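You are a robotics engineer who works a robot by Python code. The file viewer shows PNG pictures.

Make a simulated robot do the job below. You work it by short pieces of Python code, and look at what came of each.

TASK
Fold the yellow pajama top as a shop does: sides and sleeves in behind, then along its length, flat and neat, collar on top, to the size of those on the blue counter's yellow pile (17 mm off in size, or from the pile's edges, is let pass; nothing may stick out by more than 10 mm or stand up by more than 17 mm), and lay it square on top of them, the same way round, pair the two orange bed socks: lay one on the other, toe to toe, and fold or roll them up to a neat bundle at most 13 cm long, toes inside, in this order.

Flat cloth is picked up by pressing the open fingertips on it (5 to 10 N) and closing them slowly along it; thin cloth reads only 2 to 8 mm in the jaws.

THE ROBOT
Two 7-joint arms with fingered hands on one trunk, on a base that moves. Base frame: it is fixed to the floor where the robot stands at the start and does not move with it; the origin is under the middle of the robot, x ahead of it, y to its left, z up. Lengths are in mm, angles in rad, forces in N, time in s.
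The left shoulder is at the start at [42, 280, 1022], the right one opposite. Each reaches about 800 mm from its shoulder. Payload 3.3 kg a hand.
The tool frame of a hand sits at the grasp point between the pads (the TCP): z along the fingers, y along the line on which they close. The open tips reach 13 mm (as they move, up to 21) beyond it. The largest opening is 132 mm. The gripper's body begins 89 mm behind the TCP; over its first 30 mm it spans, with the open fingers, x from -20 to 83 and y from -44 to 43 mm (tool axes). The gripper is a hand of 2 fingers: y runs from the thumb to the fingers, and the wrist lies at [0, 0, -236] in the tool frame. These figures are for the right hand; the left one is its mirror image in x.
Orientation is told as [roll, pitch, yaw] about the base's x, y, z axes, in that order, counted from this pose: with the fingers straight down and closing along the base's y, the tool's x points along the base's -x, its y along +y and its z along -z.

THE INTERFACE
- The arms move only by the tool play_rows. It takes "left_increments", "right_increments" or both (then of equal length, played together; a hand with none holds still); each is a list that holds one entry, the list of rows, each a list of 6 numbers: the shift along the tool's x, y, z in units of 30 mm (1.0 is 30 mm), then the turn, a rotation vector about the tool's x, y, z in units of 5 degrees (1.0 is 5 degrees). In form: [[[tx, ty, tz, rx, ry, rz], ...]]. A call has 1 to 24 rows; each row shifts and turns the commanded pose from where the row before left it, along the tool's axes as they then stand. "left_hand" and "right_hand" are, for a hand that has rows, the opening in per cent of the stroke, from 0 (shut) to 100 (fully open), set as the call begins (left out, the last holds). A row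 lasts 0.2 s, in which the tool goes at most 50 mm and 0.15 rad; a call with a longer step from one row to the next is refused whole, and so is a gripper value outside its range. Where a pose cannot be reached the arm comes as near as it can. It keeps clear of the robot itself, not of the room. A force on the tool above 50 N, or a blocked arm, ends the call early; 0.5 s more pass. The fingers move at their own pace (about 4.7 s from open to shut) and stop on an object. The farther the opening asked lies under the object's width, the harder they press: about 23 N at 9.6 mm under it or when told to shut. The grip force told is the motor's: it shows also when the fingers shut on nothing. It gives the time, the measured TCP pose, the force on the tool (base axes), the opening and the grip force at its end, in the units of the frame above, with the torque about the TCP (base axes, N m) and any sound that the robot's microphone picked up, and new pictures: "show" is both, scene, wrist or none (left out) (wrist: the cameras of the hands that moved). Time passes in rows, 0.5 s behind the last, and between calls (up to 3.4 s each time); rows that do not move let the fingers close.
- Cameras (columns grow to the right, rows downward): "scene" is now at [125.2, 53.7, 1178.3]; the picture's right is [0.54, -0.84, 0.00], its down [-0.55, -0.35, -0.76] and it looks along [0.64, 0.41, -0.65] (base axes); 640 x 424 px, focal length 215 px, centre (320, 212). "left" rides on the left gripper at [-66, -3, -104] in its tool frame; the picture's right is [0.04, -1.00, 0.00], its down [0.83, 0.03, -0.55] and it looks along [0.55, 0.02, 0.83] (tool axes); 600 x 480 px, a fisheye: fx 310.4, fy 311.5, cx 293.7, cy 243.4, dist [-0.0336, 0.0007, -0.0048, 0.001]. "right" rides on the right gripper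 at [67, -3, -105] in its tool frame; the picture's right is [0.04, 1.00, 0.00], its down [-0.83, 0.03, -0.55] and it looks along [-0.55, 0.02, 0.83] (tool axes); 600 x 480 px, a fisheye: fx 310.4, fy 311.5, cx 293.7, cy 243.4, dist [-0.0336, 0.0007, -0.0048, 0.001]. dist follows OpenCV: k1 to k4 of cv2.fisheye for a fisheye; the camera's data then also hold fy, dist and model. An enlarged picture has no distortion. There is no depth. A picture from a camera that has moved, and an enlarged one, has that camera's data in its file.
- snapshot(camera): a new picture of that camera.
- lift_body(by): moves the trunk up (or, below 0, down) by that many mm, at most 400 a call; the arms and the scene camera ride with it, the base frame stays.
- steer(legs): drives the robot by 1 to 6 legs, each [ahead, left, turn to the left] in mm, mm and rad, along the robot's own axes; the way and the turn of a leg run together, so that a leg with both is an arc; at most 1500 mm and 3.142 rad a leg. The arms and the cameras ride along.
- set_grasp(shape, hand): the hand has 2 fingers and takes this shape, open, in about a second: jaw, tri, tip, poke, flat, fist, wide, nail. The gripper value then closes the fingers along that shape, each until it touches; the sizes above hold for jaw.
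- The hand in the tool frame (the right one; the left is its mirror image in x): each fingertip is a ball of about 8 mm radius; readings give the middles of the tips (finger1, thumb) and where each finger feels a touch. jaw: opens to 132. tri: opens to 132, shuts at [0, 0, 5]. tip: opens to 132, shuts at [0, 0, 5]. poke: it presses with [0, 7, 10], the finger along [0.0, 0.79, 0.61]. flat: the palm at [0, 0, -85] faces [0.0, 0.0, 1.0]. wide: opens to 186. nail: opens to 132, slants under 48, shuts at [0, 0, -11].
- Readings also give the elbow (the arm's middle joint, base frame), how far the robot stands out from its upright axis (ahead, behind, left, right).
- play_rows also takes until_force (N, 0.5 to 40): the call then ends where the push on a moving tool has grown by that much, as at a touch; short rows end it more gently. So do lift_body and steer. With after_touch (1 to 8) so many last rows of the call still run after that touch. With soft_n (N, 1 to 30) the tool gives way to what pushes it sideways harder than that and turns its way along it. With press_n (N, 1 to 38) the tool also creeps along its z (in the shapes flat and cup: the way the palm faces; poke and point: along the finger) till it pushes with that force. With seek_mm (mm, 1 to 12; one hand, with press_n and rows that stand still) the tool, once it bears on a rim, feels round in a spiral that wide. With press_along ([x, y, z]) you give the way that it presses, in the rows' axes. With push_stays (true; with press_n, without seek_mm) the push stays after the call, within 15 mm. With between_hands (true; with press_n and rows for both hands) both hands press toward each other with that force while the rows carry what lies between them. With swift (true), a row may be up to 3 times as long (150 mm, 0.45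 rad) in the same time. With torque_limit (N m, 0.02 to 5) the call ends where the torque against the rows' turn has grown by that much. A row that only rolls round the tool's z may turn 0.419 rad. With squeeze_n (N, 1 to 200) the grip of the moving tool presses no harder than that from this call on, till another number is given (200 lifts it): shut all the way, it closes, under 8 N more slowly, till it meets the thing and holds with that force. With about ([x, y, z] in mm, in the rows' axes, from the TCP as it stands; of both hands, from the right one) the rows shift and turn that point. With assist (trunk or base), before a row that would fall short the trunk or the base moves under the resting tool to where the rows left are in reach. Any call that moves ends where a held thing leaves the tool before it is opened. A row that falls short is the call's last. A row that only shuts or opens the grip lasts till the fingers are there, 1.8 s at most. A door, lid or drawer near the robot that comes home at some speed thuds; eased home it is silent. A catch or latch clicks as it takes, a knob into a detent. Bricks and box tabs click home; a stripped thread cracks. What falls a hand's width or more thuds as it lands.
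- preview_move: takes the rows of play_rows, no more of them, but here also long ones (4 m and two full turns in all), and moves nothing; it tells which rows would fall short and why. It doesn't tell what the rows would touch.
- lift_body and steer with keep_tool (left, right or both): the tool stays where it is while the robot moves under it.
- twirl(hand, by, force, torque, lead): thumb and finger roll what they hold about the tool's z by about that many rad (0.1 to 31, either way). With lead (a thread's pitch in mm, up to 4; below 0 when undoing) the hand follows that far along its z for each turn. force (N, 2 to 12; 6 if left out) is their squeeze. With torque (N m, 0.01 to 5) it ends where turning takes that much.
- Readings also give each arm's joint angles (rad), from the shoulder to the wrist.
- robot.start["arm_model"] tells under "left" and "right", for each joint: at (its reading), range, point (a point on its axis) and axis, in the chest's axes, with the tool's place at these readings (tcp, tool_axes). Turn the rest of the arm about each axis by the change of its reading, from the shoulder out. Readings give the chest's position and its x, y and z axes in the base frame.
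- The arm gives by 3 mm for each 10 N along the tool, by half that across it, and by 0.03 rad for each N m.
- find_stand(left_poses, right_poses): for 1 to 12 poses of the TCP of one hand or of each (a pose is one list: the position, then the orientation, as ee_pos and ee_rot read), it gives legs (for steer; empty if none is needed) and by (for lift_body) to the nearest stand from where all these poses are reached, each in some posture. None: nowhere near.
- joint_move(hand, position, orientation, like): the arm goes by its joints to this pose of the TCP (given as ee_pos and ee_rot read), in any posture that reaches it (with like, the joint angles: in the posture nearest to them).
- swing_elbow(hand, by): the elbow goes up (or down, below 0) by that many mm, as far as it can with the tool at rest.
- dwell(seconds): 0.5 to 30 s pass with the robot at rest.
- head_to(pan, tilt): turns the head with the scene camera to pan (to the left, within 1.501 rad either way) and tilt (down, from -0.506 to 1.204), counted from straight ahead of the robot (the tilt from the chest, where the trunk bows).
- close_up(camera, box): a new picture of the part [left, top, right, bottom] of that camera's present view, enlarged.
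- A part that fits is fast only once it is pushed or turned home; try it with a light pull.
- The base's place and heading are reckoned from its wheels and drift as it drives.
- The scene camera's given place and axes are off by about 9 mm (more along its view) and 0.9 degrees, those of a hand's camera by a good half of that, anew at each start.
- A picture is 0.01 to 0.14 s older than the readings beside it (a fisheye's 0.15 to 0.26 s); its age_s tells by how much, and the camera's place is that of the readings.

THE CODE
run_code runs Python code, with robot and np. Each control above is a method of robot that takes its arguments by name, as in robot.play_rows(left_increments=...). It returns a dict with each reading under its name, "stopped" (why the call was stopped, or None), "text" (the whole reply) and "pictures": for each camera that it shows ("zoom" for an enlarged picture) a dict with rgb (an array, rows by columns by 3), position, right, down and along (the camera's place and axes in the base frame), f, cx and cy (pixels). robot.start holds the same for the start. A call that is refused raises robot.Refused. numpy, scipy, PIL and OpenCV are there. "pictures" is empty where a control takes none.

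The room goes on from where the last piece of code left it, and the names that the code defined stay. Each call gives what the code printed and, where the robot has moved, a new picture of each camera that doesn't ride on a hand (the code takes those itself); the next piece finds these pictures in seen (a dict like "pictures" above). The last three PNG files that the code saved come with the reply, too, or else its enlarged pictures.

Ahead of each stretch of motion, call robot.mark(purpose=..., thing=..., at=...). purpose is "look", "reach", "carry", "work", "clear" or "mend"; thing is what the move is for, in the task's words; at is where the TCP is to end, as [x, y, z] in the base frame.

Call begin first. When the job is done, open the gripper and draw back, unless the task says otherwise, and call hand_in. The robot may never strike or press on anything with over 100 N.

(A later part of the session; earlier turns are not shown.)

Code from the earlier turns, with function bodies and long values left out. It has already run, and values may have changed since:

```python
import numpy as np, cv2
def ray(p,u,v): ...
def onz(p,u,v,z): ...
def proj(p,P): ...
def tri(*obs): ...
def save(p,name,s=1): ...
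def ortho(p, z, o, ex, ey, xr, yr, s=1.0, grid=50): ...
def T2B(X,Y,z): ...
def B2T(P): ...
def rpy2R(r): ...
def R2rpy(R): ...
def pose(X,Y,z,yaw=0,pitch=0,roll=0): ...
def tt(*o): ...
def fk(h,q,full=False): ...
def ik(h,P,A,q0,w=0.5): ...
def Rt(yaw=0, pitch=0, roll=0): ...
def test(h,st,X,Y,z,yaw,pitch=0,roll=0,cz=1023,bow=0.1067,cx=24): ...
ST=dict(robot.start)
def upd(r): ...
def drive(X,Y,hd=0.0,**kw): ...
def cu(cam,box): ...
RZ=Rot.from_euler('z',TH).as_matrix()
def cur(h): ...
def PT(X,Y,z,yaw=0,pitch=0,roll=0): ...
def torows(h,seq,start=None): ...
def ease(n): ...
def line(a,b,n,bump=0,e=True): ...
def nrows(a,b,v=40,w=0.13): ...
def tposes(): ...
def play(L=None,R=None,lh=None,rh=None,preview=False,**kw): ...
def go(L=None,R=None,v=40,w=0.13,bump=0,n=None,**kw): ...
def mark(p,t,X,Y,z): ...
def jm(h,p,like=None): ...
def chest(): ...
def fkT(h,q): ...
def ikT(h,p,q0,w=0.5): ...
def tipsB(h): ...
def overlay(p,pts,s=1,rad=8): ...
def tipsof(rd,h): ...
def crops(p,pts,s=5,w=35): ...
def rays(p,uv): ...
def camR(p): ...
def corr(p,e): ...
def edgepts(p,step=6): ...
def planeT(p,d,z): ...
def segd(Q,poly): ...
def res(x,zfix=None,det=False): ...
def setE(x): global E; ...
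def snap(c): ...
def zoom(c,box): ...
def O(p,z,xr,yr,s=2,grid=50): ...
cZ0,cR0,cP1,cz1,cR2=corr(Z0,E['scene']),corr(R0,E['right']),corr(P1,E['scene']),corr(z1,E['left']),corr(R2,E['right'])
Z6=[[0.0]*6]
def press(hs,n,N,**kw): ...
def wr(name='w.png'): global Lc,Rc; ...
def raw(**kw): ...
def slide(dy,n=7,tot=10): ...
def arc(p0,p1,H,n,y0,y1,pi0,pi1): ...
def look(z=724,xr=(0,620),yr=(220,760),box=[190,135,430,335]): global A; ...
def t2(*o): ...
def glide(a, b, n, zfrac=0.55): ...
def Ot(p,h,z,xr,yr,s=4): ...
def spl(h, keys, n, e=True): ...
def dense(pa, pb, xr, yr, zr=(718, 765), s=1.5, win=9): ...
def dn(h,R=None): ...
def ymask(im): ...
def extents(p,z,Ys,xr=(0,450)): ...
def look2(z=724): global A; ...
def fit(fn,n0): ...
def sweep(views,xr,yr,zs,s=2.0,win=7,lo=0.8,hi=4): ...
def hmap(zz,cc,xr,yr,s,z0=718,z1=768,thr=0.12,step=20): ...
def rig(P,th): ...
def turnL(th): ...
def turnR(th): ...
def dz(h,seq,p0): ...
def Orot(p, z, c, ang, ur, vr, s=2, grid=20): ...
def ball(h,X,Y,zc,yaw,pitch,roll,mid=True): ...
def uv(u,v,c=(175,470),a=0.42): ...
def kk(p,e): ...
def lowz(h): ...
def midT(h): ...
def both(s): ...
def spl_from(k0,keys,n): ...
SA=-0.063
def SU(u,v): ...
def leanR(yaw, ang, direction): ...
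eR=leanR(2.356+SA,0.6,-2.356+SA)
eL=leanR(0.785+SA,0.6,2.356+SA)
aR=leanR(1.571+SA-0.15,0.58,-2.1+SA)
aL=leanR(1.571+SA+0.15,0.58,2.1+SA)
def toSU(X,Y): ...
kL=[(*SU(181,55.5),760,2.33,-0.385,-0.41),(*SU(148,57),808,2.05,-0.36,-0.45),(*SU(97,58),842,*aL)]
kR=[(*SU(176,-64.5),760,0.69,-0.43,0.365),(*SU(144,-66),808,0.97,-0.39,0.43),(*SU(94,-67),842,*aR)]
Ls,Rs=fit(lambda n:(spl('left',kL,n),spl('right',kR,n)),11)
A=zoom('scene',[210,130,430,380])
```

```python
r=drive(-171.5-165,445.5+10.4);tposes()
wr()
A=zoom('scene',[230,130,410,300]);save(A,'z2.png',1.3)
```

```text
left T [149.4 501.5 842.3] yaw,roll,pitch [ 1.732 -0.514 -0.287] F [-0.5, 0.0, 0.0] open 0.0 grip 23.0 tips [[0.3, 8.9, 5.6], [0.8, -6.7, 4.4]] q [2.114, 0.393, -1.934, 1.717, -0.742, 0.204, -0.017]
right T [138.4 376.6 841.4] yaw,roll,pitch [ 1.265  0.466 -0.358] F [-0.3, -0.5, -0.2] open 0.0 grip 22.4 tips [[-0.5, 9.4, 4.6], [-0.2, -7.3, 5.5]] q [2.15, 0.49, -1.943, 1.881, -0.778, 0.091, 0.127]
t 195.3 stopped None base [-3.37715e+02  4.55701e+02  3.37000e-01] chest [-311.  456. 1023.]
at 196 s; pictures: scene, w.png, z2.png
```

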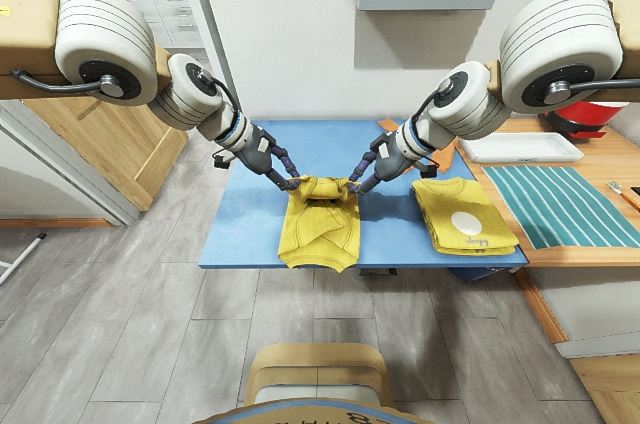

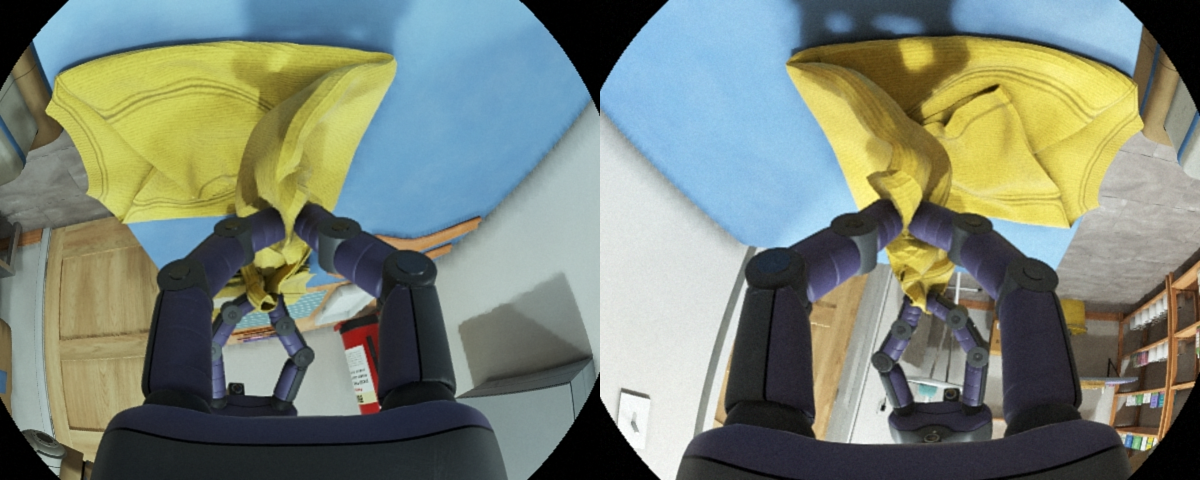

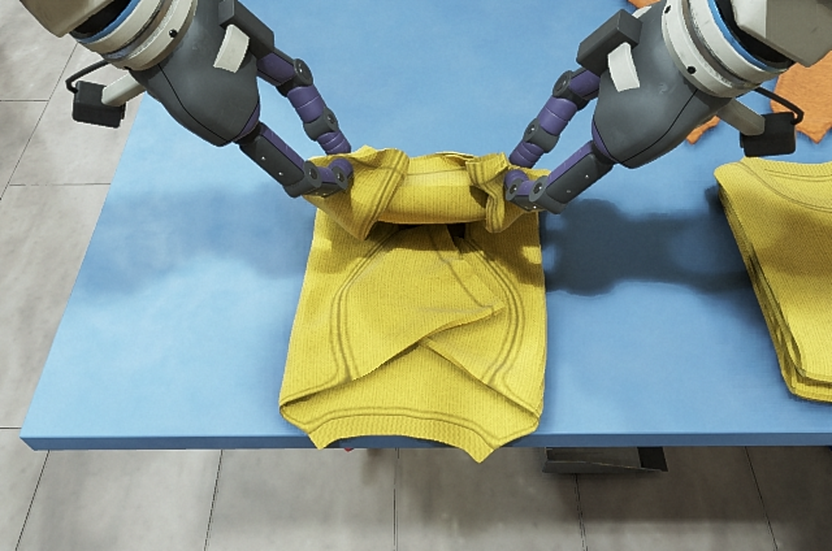

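```python
ims=[Orot(p,724,(215,440),SA,(-250,80),(-130,130),2) for p in (Lc,A,Rc)]
save(np.hstack(ims),'o2.png')
for h in('left','right'):print(h,toSU(*B2T(cur(h)[0])[:2]))
zl=zoom('left',[200,20,440,300]);zr=zoom('right',[160,20,400,300])
save(np.hstack([cv2.resize(zl['rgb'],(700,816)),cv2.resize(zr['rgb'],(700,816))]),'z.png')
```

```text
left (np.float64(-69.3), np.float64(57.2))
right (np.float64(-72.4), np.float64(-68.1))
at 196 s; pictures: o2.png, z.png
```

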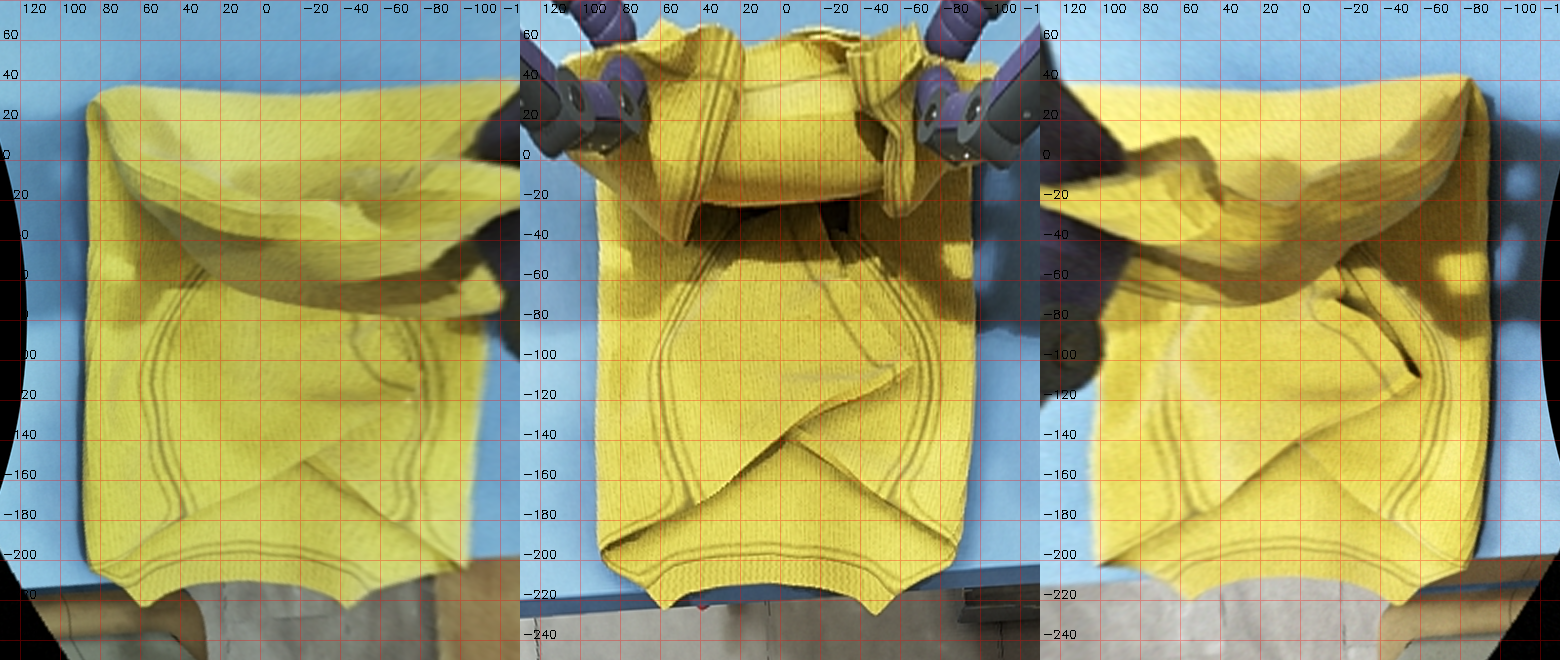

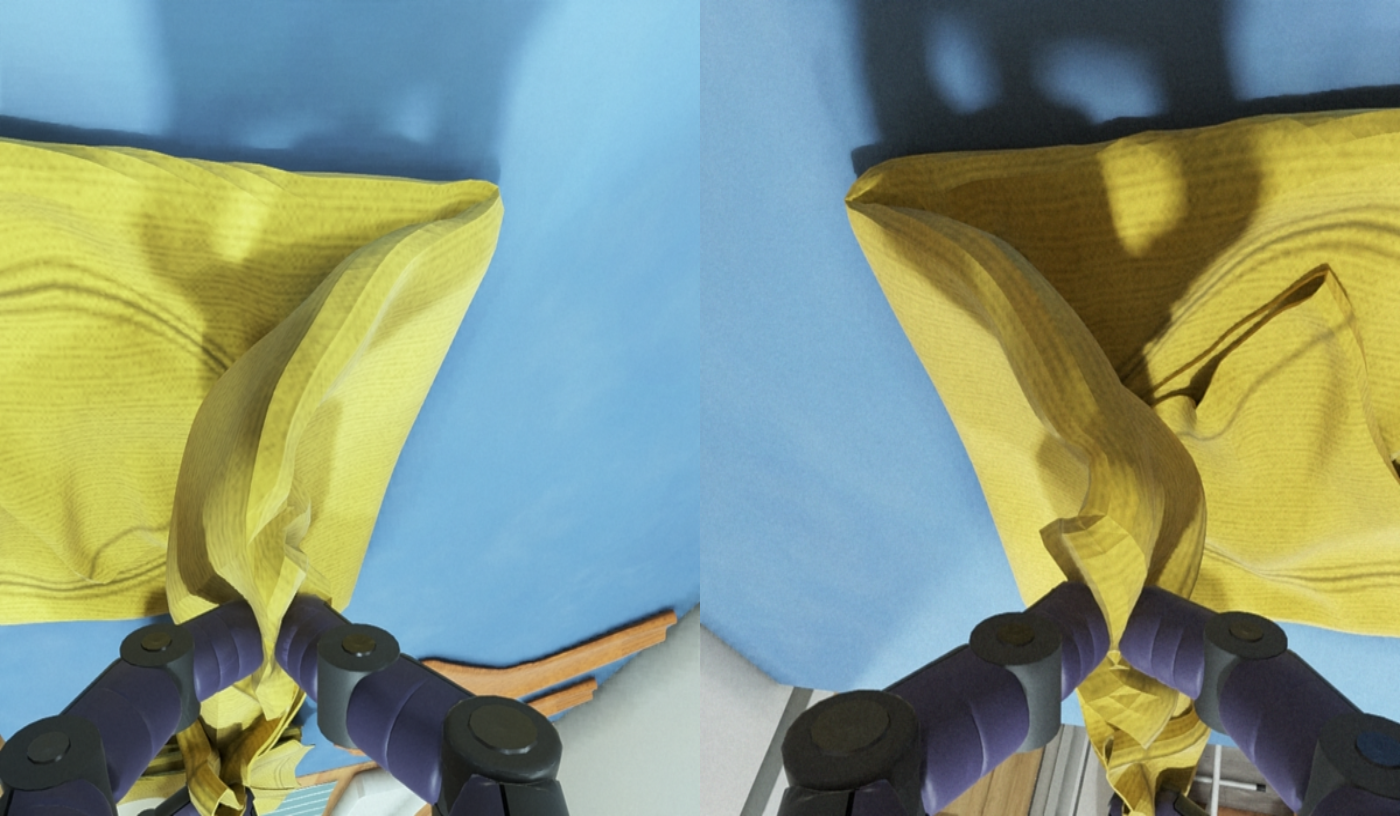

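```python
def mixo(a,b,s): return tuple(np.array(a)*(1-s)+np.array(b)*s)
kL=[(*SU(-106,58),843,*mixo(aL,eL,0.3)),(*SU(-139,59),823,*mixo(aL,eL,0.65)),(*SU(-159,60),782,*eL)]
kR=[(*SU(-109,-68),843,*mixo(aR,eR,0.3)),(*SU(-142,-67),823,*mixo(aR,eR,0.65)),(*SU(-162,-66),782,*eR)]
Ls,Rs=fit(lambda n:(spl('left',kL,n),spl('right',kR,n)),12);print(len(Ls))
r=play(Ls,Rs,preview=True)
if 'every row is in reach' in r['text']:
    play(Ls,Rs);wr()
    A=zoom('scene',[250,170,390,290]);save(A,'z2.png',1.3)
    ims=[Orot(p,726,(215,440),SA,(-250,80),(-130,130),2) for p in (Lc,A,Rc)]
    save(np.hstack(ims),'o2.png')
```

```text
12
every row is in reach
left fingertips at the last pose, as now bent (base frame): [[300.0, 531.0, 772.0], [311.0, 525.0, 781.0]]
right fingertips at the last pose, as now bent (base frame): [[332.0, 403.0, 773.0], [339.0, 415.0, 782.0]]
left T [ 60.5 510.1 781.7] yaw,roll,pitch [ 0.816 -0.441 -0.42 ] F [-0.2, 0.2, 0.2] open 0.0 grip 23.1 tips [[0.3, 8.9, 5.6], [-0.1, -5.9, 4.6]] q [2.135, 0.361, -2.065, 2.231, -0.705, -0.337, -0.654]
right T [ 49.7 384.4 781.6] yaw,roll,pitch [ 2.2    0.382 -0.471] F [-0.3, -0.4, 0.0] open 0.0 grip 23.0 tips [[-0.5, 9.4, 4.6], [-0.2, -7.3, 5.5]] q [2.154, 0.34, -2.046, 2.325, -0.817, -0.422, -0.417]
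t 198.6 stopped None base [-3.37494e+02  4.55729e+02  3.37000e-01] chest [-311.  456. 1024.]
["left joints allow a turn about the tool's z of: [2.443, -3.665]", "right joints allow a turn about the tool's z of: [3.316, -2.618]"]
at 199 s; pictures: scene, w.png, z2.png, o2.png
```

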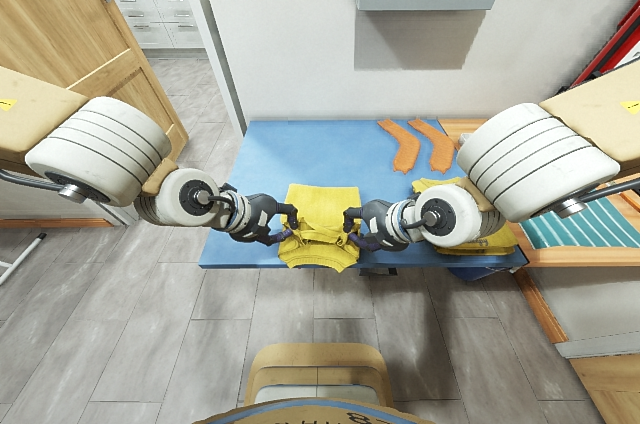

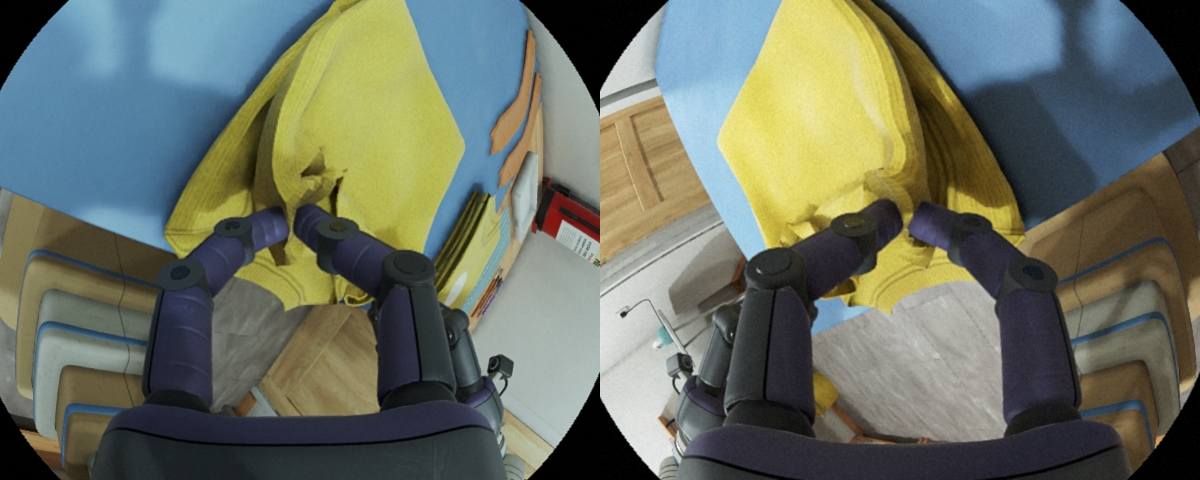

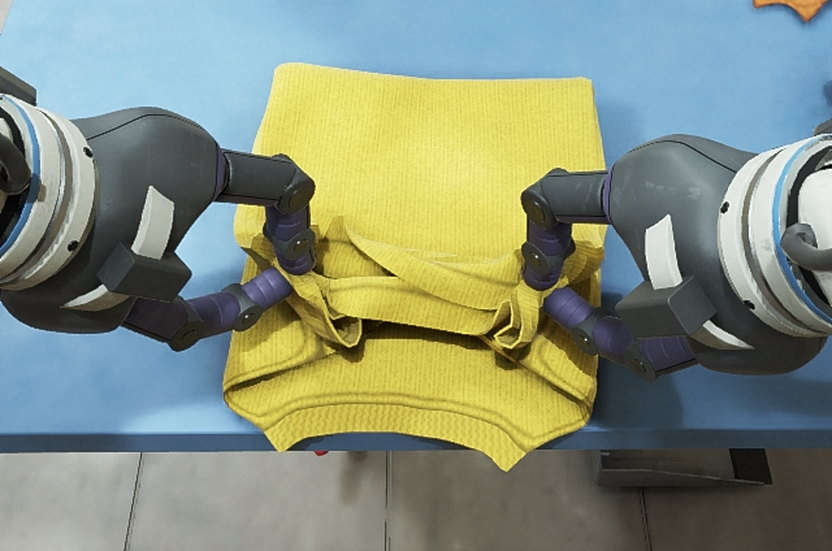

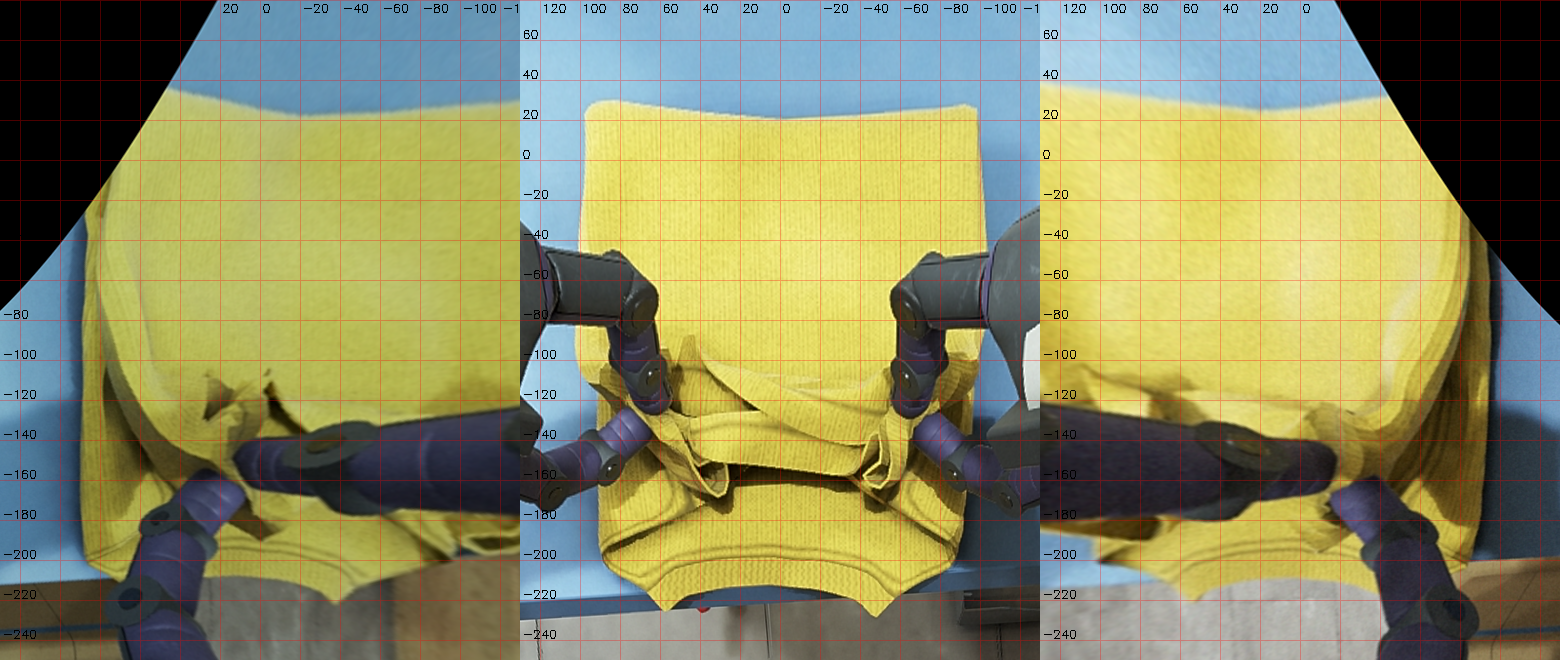

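```python
zl=zoom('left',[420,170,530,330]);save(zl,'z.png',1.5)
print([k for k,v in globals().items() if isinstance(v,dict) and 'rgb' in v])
print(B2T(Lc['position']),B2T(Rc['position']),B2T(A['position']))
```

```text
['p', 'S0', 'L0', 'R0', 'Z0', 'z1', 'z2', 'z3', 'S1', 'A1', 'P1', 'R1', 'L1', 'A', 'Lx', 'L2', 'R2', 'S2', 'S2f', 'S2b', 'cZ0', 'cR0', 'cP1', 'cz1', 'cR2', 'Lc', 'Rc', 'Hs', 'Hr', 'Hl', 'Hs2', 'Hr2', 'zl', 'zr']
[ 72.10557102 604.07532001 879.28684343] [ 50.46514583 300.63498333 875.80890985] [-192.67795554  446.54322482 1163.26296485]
at 199 s; pictures: z.png
```

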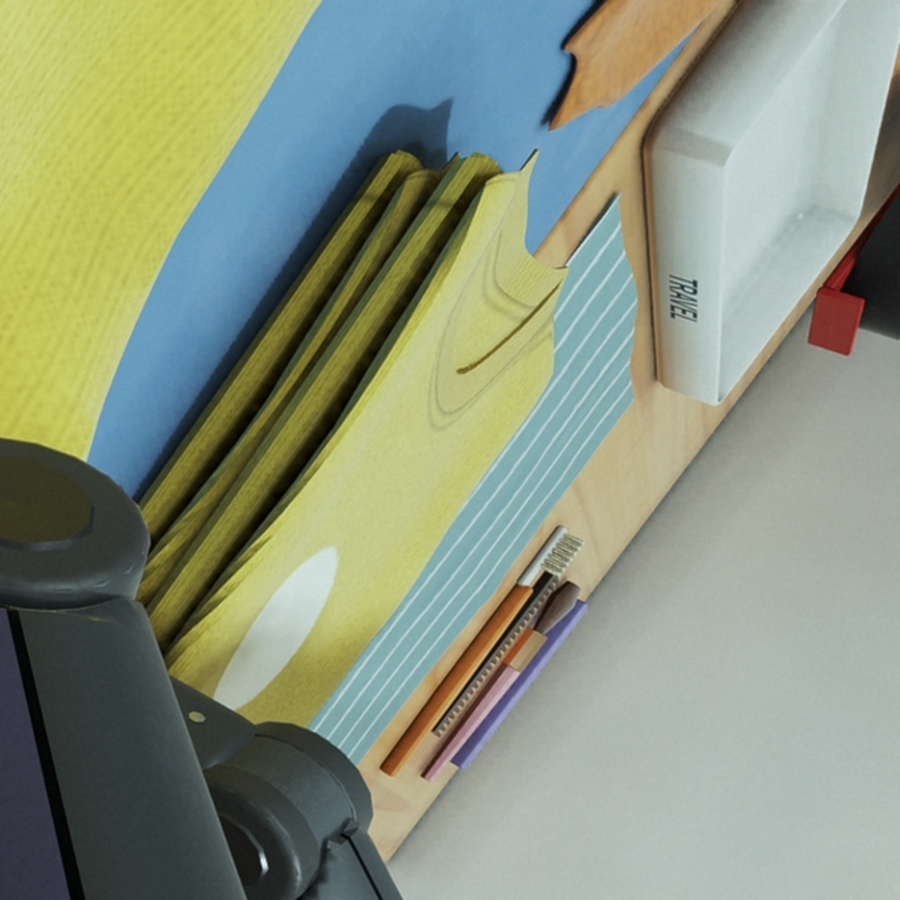

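```python
def rayT(p,u,v):
    d=np.array(p['along'])+np.array(p['right'])*(u-p['cx'])/p['f']+np.array(p['down'])*(v-p['cy'])/p['f']
    o=np.array(p['position'],float);a=B2T(o);b=B2T(o+d*100);return a,(b-a)/100
def atY(p,s,u,v,Y):
    o,d=rayT(p,u/s,v/s);return (o+d*(Y-o[1])/d[1]).round(1)
def atZ(p,s,u,v,z):
    o,d=rayT(p,u/s,v/s);return (o+d*(z-o[2])/d[2]).round(1)
print(zl['rgb'].shape,zl.keys())
for nm,(u,v) in dict(hem1=(480,155),sh1=(500,175),hem0=(402,151),sh0=(420,172)).items():print(nm,atY(zl,1.5,u,v,204))
print('collar',atY(zl,1.5,537,150,168),atZ(zl,1.5,537,150,754))
for k in('P1','cP1','z1','z2','z3'):print(k,B2T(globals()[k]['position']).round())
save(O(cP1,752,(0,270),(0,230),3.5,20),'o1.png')
```

```text
(600, 600, 3) dict_keys(['position', 'right', 'down', 'along', 'f', 'cx', 'cy', 'age_s', 'rgb'])
hem1 [224.5 204.  752.8]
sh1 [220.8 204.  759.7]
hem0 [219.6 204.  735.5]
sh0 [215.5 204.  742.6]
collar [244.  168.  753.2] [243.  170.7 754. ]
P1 [ -87.  448. 1161.]
cP1 [ -74.  439. 1163.]
z1 [  73.  345. 1068.]
z2 [-191.   53. 1131.]
z3 [-265.  120. 1178.]
at 199 s; pictures: o1.png
```

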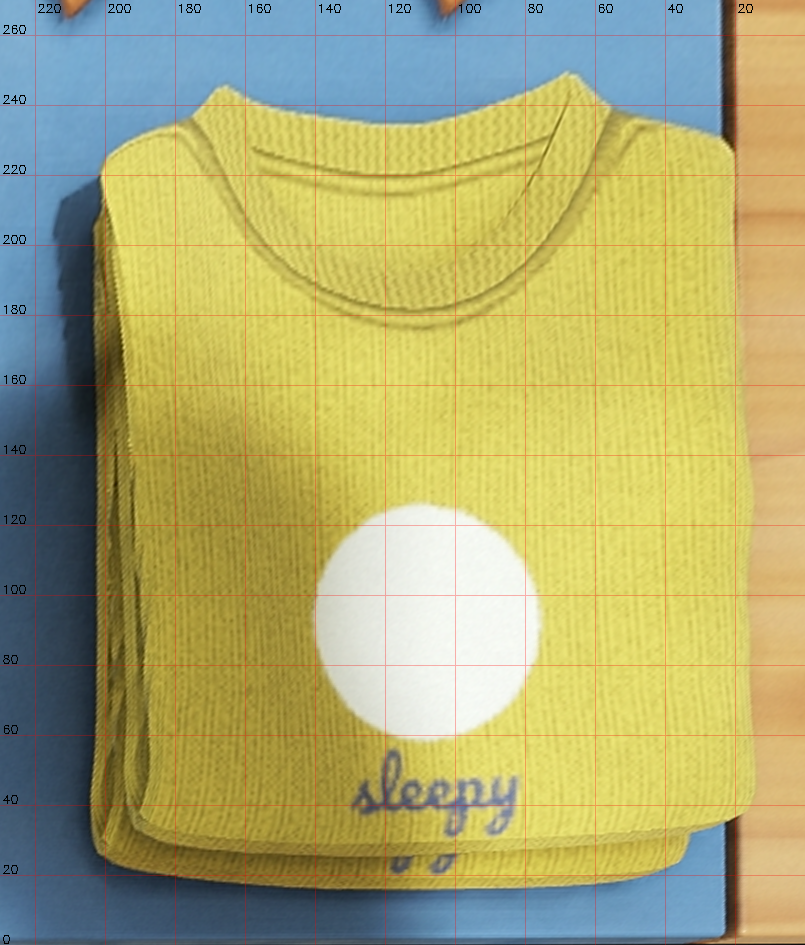

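```python
kL=[(*SU(-176,61),778,*eL),(*SU(-186,62),760,*eL)]
kR=[(*SU(-177,-66.5),778,*eR),(*SU(-186,-67),760,*eR)]
Ls,Rs=spl('left',kL,6),spl('right',kR,6)
play(Ls,Rs);wr()
A=zoom('scene',[250,170,390,290]);save(A,'z2.png',1.3)
ims=[Orot(p,730,(215,440),SA,(-250,80),(-130,130),2) for p in (Lc,A,Rc)]
save(np.hstack(ims),'o2.png')
```

```text
left T [ 33.7 513.3 760. ] yaw,roll,pitch [ 0.825 -0.438 -0.433] F [-0.4, 0.1, -0.2] open 0.0 grip 23.3 tips [[0.3, 8.9, 5.6], [-0.1, -5.9, 4.6]] q [2.082, 0.328, -2.086, 2.327, -0.726, -0.487, -0.581]
right T [ 25.1 385.  760.1] yaw,roll,pitch [ 2.198  0.381 -0.478] F [-0.2, -0.3, -0.1] open 0.0 grip 22.7 tips [[-0.5, 9.4, 4.6], [-0.2, -7.3, 5.5]] q [2.101, 0.278, -2.072, 2.402, -0.846, -0.562, -0.318]
t 200.3 stopped None base [-3.37494e+02  4.55729e+02  3.37000e-01] chest [-311.  456. 1024.]
["left joints allow a turn about the tool's z of: [2.443, -3.491]", "right joints allow a turn about the tool's z of: [3.316, -2.618]"]
at 201 s; pictures: scene, w.png, z2.png, o2.png
```

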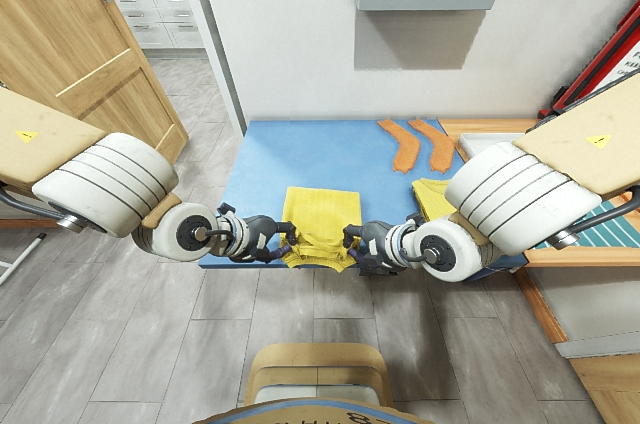

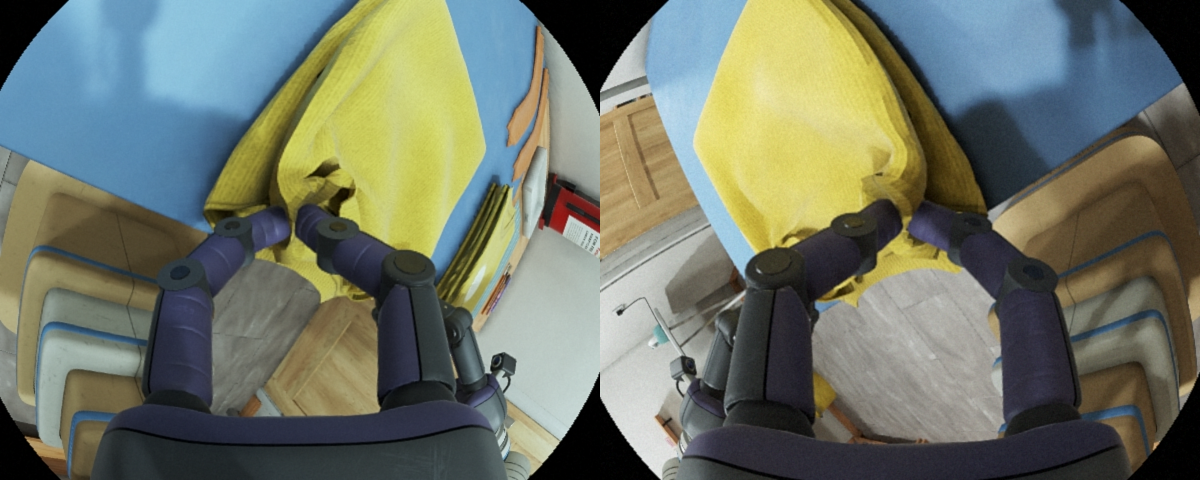

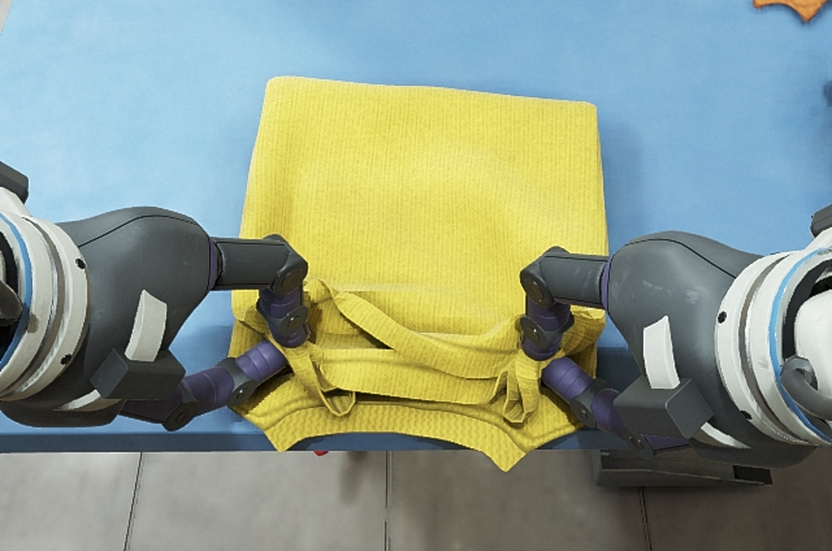

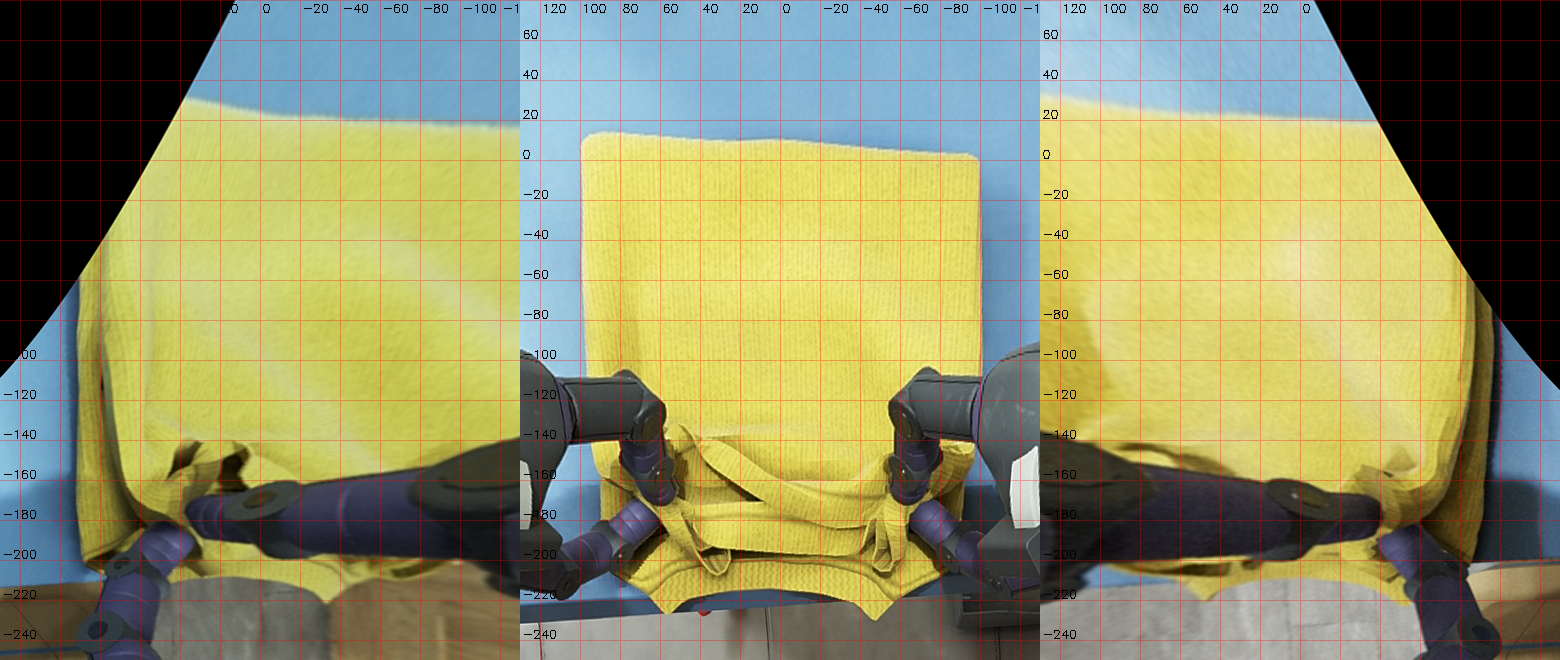

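```python
A=zoom('scene',[278,228,362,280]);save(A,'z2.png',2)
zl=zoom('left',[230,110,410,290]);zr=zoom('right',[200,110,380,290])
save(np.hstack([cv2.resize(zl['rgb'],(750,750)),cv2.resize(zr['rgb'],(750,750))]),'z.png')
```

```text
at 202 s; pictures: z2.png, z.png
```

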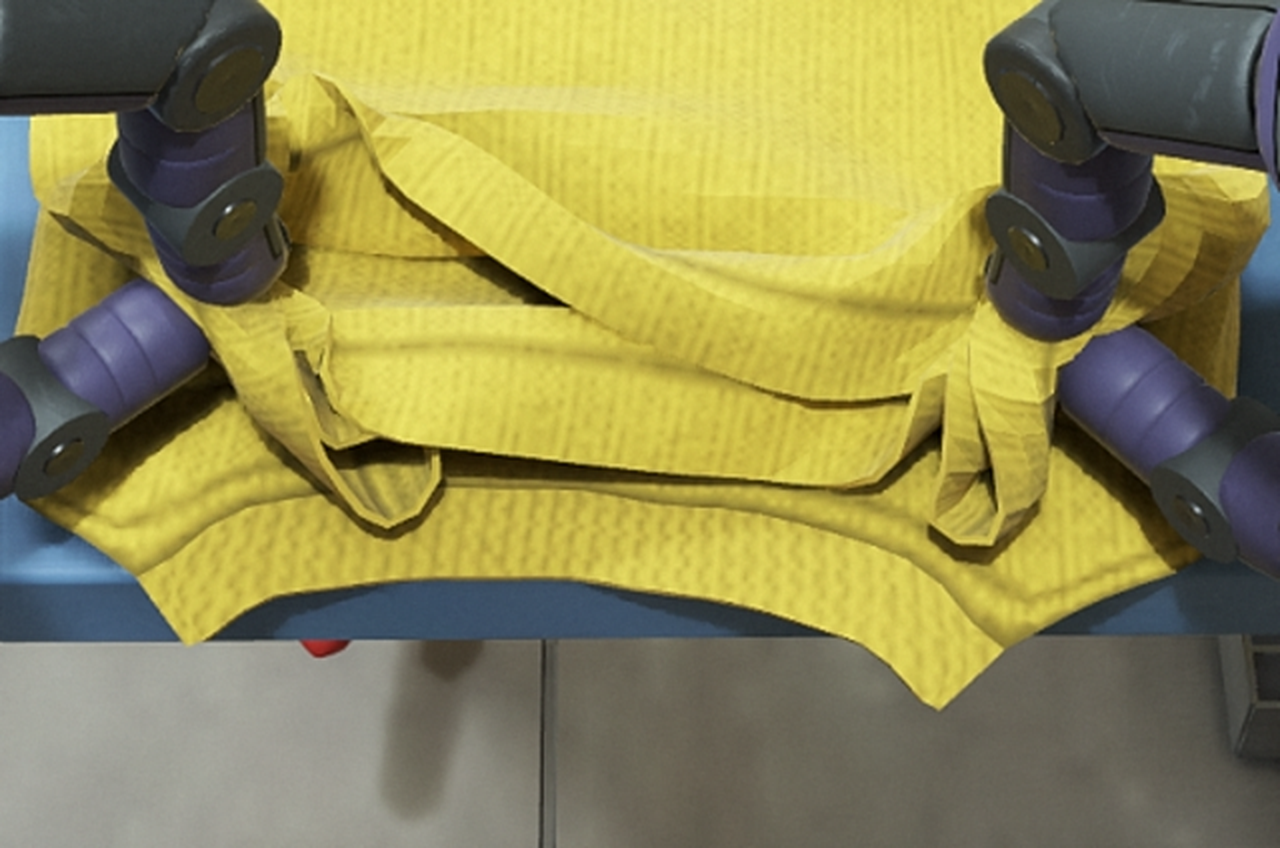

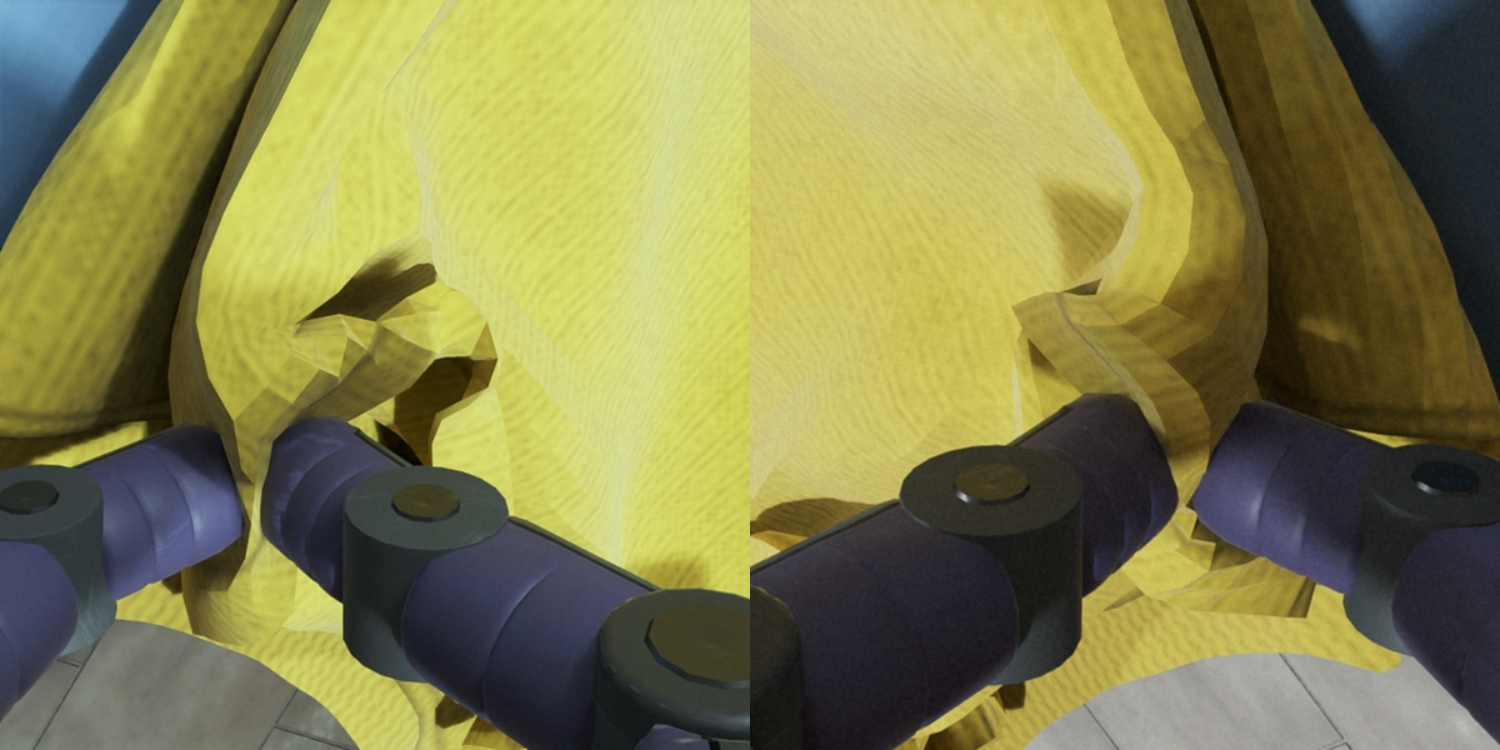

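```python
play(spl('left',[(*SU(-192,63.5),751,*eL)],3),spl('right',[(*SU(-186,-70),751,*eR)],3))
mark('clear','yellow pajama top',*SU(-215,90),760)
r=raw(left_increments=[Z6*2],right_increments=[Z6*2],left_hand=12.,right_hand=12.)
print([B2T(t).round(1) for h in('left','right') for t in tipsB(h)])
A=zoom('scene',[278,228,362,280]);save(A,'z2.png',2)
zl=zoom('left',[230,110,410,290]);zr=zoom('right',[200,110,380,290])
save(np.hstack([cv2.resize(zl['rgb'],(750,750)),cv2.resize(zr['rgb'],(750,750))]),'z.png')
```

```text
left T [ 26.8 515.3 750.7] yaw,roll,pitch [ 0.813 -0.435 -0.416] F [0.0, 0.2, 0.2] open 0.0 grip 23.4 tips [[0.3, 8.9, 5.6], [-0.1, -5.9, 4.6]] q [2.073, 0.319, -2.112, 2.337, -0.705, -0.504, -0.586]
right T [ 25.4 381.2 751.1] yaw,roll,pitch [ 2.205  0.385 -0.472] F [-0.3, -0.1, 0.3] open 0.0 grip 23.1 tips [[-0.5, 9.4, 4.6], [-0.2, -7.3, 5.5]] q [2.068, 0.3, -2.086, 2.395, -0.829, -0.585, -0.372]
t 202.5 stopped None base [-3.37494e+02  4.55729e+02  3.37000e-01] chest [-311.  456. 1023.]
["left joints allow a turn about the tool's z of: [2.443, -3.491]", "right joints allow a turn about the tool's z of: [3.316, -2.618]"]
left T [ 26.7 515.5 750.9] yaw,roll,pitch [ 0.813 -0.435 -0.416] F [0.0, 0.3, 0.1] open 13.8 grip 2.9 tips [[-0.4, 7.4, 2.3], [-0.1, -10.9, 3.1]] q [2.075, 0.319, -2.112, 2.337, -0.707, -0.504, -0.586]
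right T [ 25.4 381.2 751.5] yaw,roll,pitch [ 2.206  0.386 -0.472] F [-0.1, -0.7, 0.3] open 15.3 grip 0.0 tips [[0.3, 16.3, 4.9], [-0.5, -16.6, 4.6]] q [2.068, 0.3, -2.086, 2.396, -0.829, -0.585, -0.372]
t 204.0 stopped None base [-3.37494e+02  4.55729e+02  3.37000e-01] chest [-311.  456. 1023.]
[]
[array([ 23.8, 519.4, 744.9]), array([ 33.9, 507.4, 754.4]), array([ 17.6, 373.9, 738.3]), array([ 37.2, 392.5, 757.1])]
at 204 s; pictures: scene, z2.png, z.png
```

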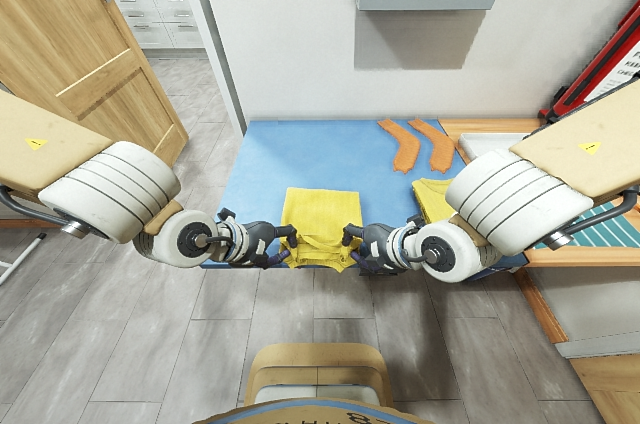

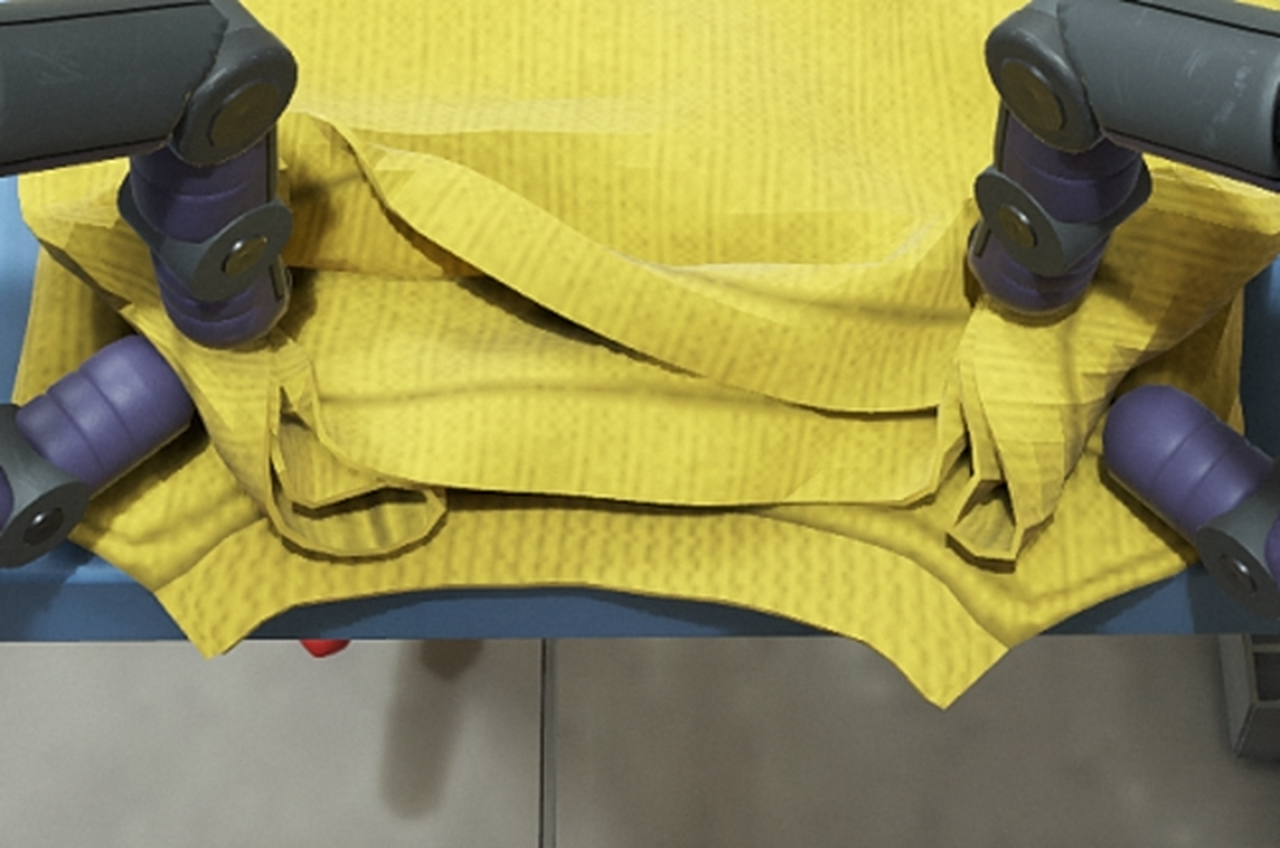

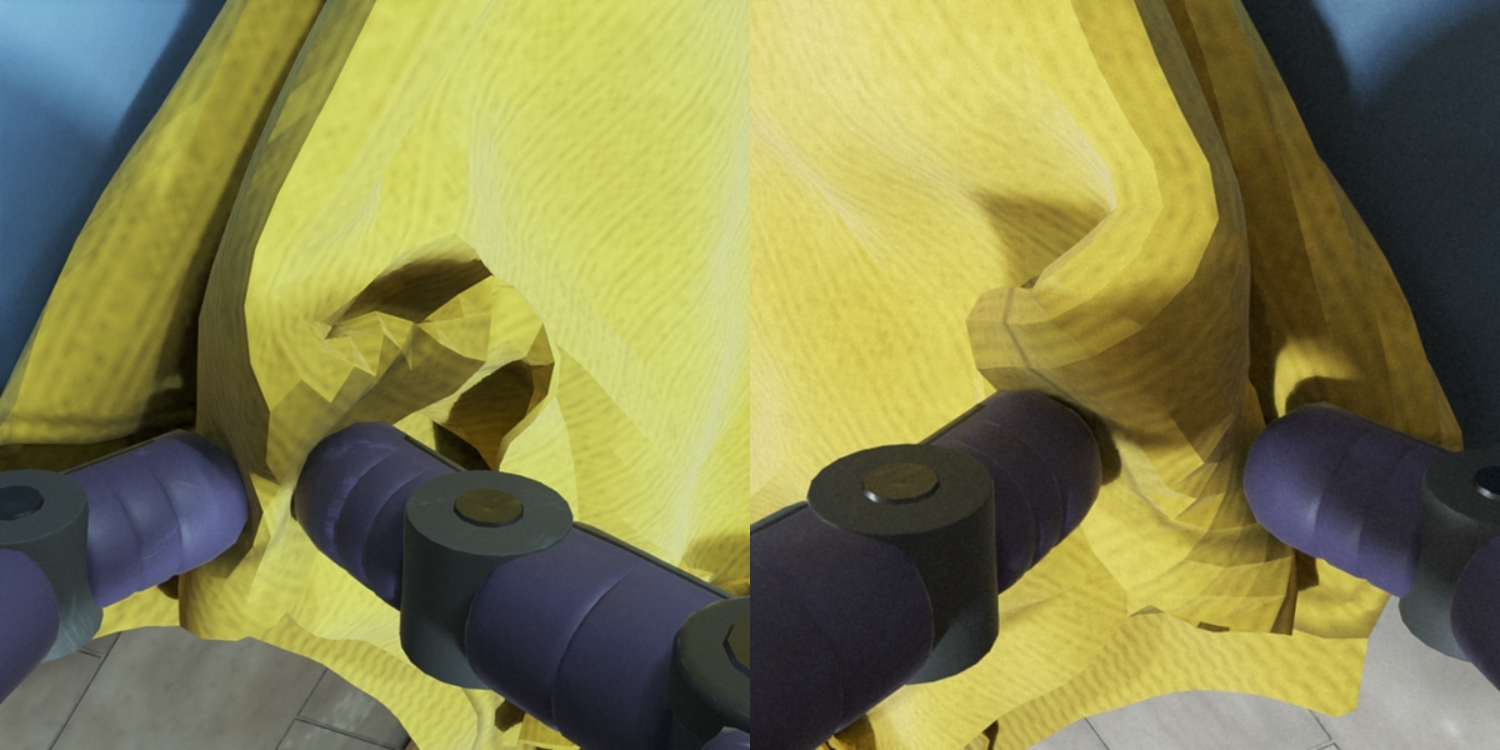

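```python
def pose_by_tip(h,idx,X,Y,z,o,tips=None):
    R=RZ@Rt(*o);t=np.array((tips or ST[h+'_fingertips'])[idx]);return T2B(X,Y,z)-R@t,R
tp=[[0,17,5],[0,-17,5]]
sL=leanR(0.785+SA,0.2,2.356+SA);sR=leanR(2.356+SA,0.2,-2.356+SA)
dL=np.array([np.cos(2.356+SA),np.sin(2.356+SA)]);dR=np.array([np.cos(-2.356+SA),np.sin(-2.356+SA)])
tL=np.array([38,504.]);tR=np.array([38,393.])
a1=pose_by_tip('left',1,*tL,746,sL,tp);b1=pose_by_tip('right',1,*tR,746,sR,tp)
a2=pose_by_tip('left',1,*(tL+dL*42),744.5,sL,tp);b2=pose_by_tip('right',1,*(tR+dR*42),744.5,sR,tp)
for g in(a1,b1,a2,b2):print([B2T(g[0]+g[1]@np.array(t)).round(1) for t in tp])
Ls=line(cur('left'),a1,5)+line(a1,a2,7);Rs=line(cur('right'),b1,5)+line(b1,b2,7)
r=play(Ls,Rs,preview=True)
if 'every row is in reach' in r['text']:
    mark('work','yellow pajama top: smooth the hem corners',*B2T(a2[0]))
    play(Ls[:5],Rs[:5],lh=15)
    print([B2T(t).round(1) for h in('left','right') for t in tipsB(h)])
    A=zoom('scene',[278,228,362,280]);save(A,'z2.png',2)
    zl=zoom('left',[230,110,410,290]);zr=zoom('right',[200,110,380,290])
    save(np.hstack([cv2.resize(zl['rgb'],(750,750)),cv2.resize(zr['rgb'],(750,750))]),'z.png')
```

```text
[array([ 16. , 529. , 739.2]), array([ 38., 504., 746.])]
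[array([ 13. , 371. , 739.2]), array([ 38., 393., 746.])]
[array([-11.8, 560.5, 737.7]), array([ 10.2, 535.5, 744.5])]
[array([-18.5, 343.2, 737.7]), array([  6.5, 365.2, 744.5])]
every row is in reach
left fingertips at the last pose, as now bent (base frame): [[224.0, 550.0, 740.0], [244.0, 539.0, 745.0]]
right fingertips at the last pose, as now bent (base frame): [[284.0, 347.0, 738.0], [300.0, 375.0, 745.0]]
left T [ 26.1 516.9 747.7] yaw,roll,pitch [ 0.734 -0.151 -0.135] F [0.2, -0.2, -0.1] open 18.6 grip 0.1 tips [[-0.3, 18.0, 4.9], [-0.3, -18.5, 4.5]] q [2.166, 0.096, -2.056, 2.005, -0.88, 0.094, -0.529]
right T [ 24.5 381.5 747.7] yaw,roll,pitch [ 2.283  0.133 -0.152] F [-0.2, -0.2, 0.1] open 15.3 grip 0.0 tips [[0.3, 16.3, 4.9], [-0.5, -16.6, 4.6]] q [2.154, 0.129, -2.033, 2.049, -0.93, 0.059, -0.401]
t 205.8 stopped None base [-3.37494e+02  4.55729e+02  3.37000e-01] chest [-311.  456. 1022.]
["left joints allow a turn about the tool's z of: [2.618, -3.665]", "right joints allow a turn about the tool's z of: [3.491, -2.618]"]
[array([ 15.3, 529.6, 739.3]), array([ 38.9, 502.9, 747. ]), array([ 13.5, 371.4, 739.6]), array([ 37.1, 393.3, 746.5])]
at 206 s; pictures: scene, z2.png, z.png
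```

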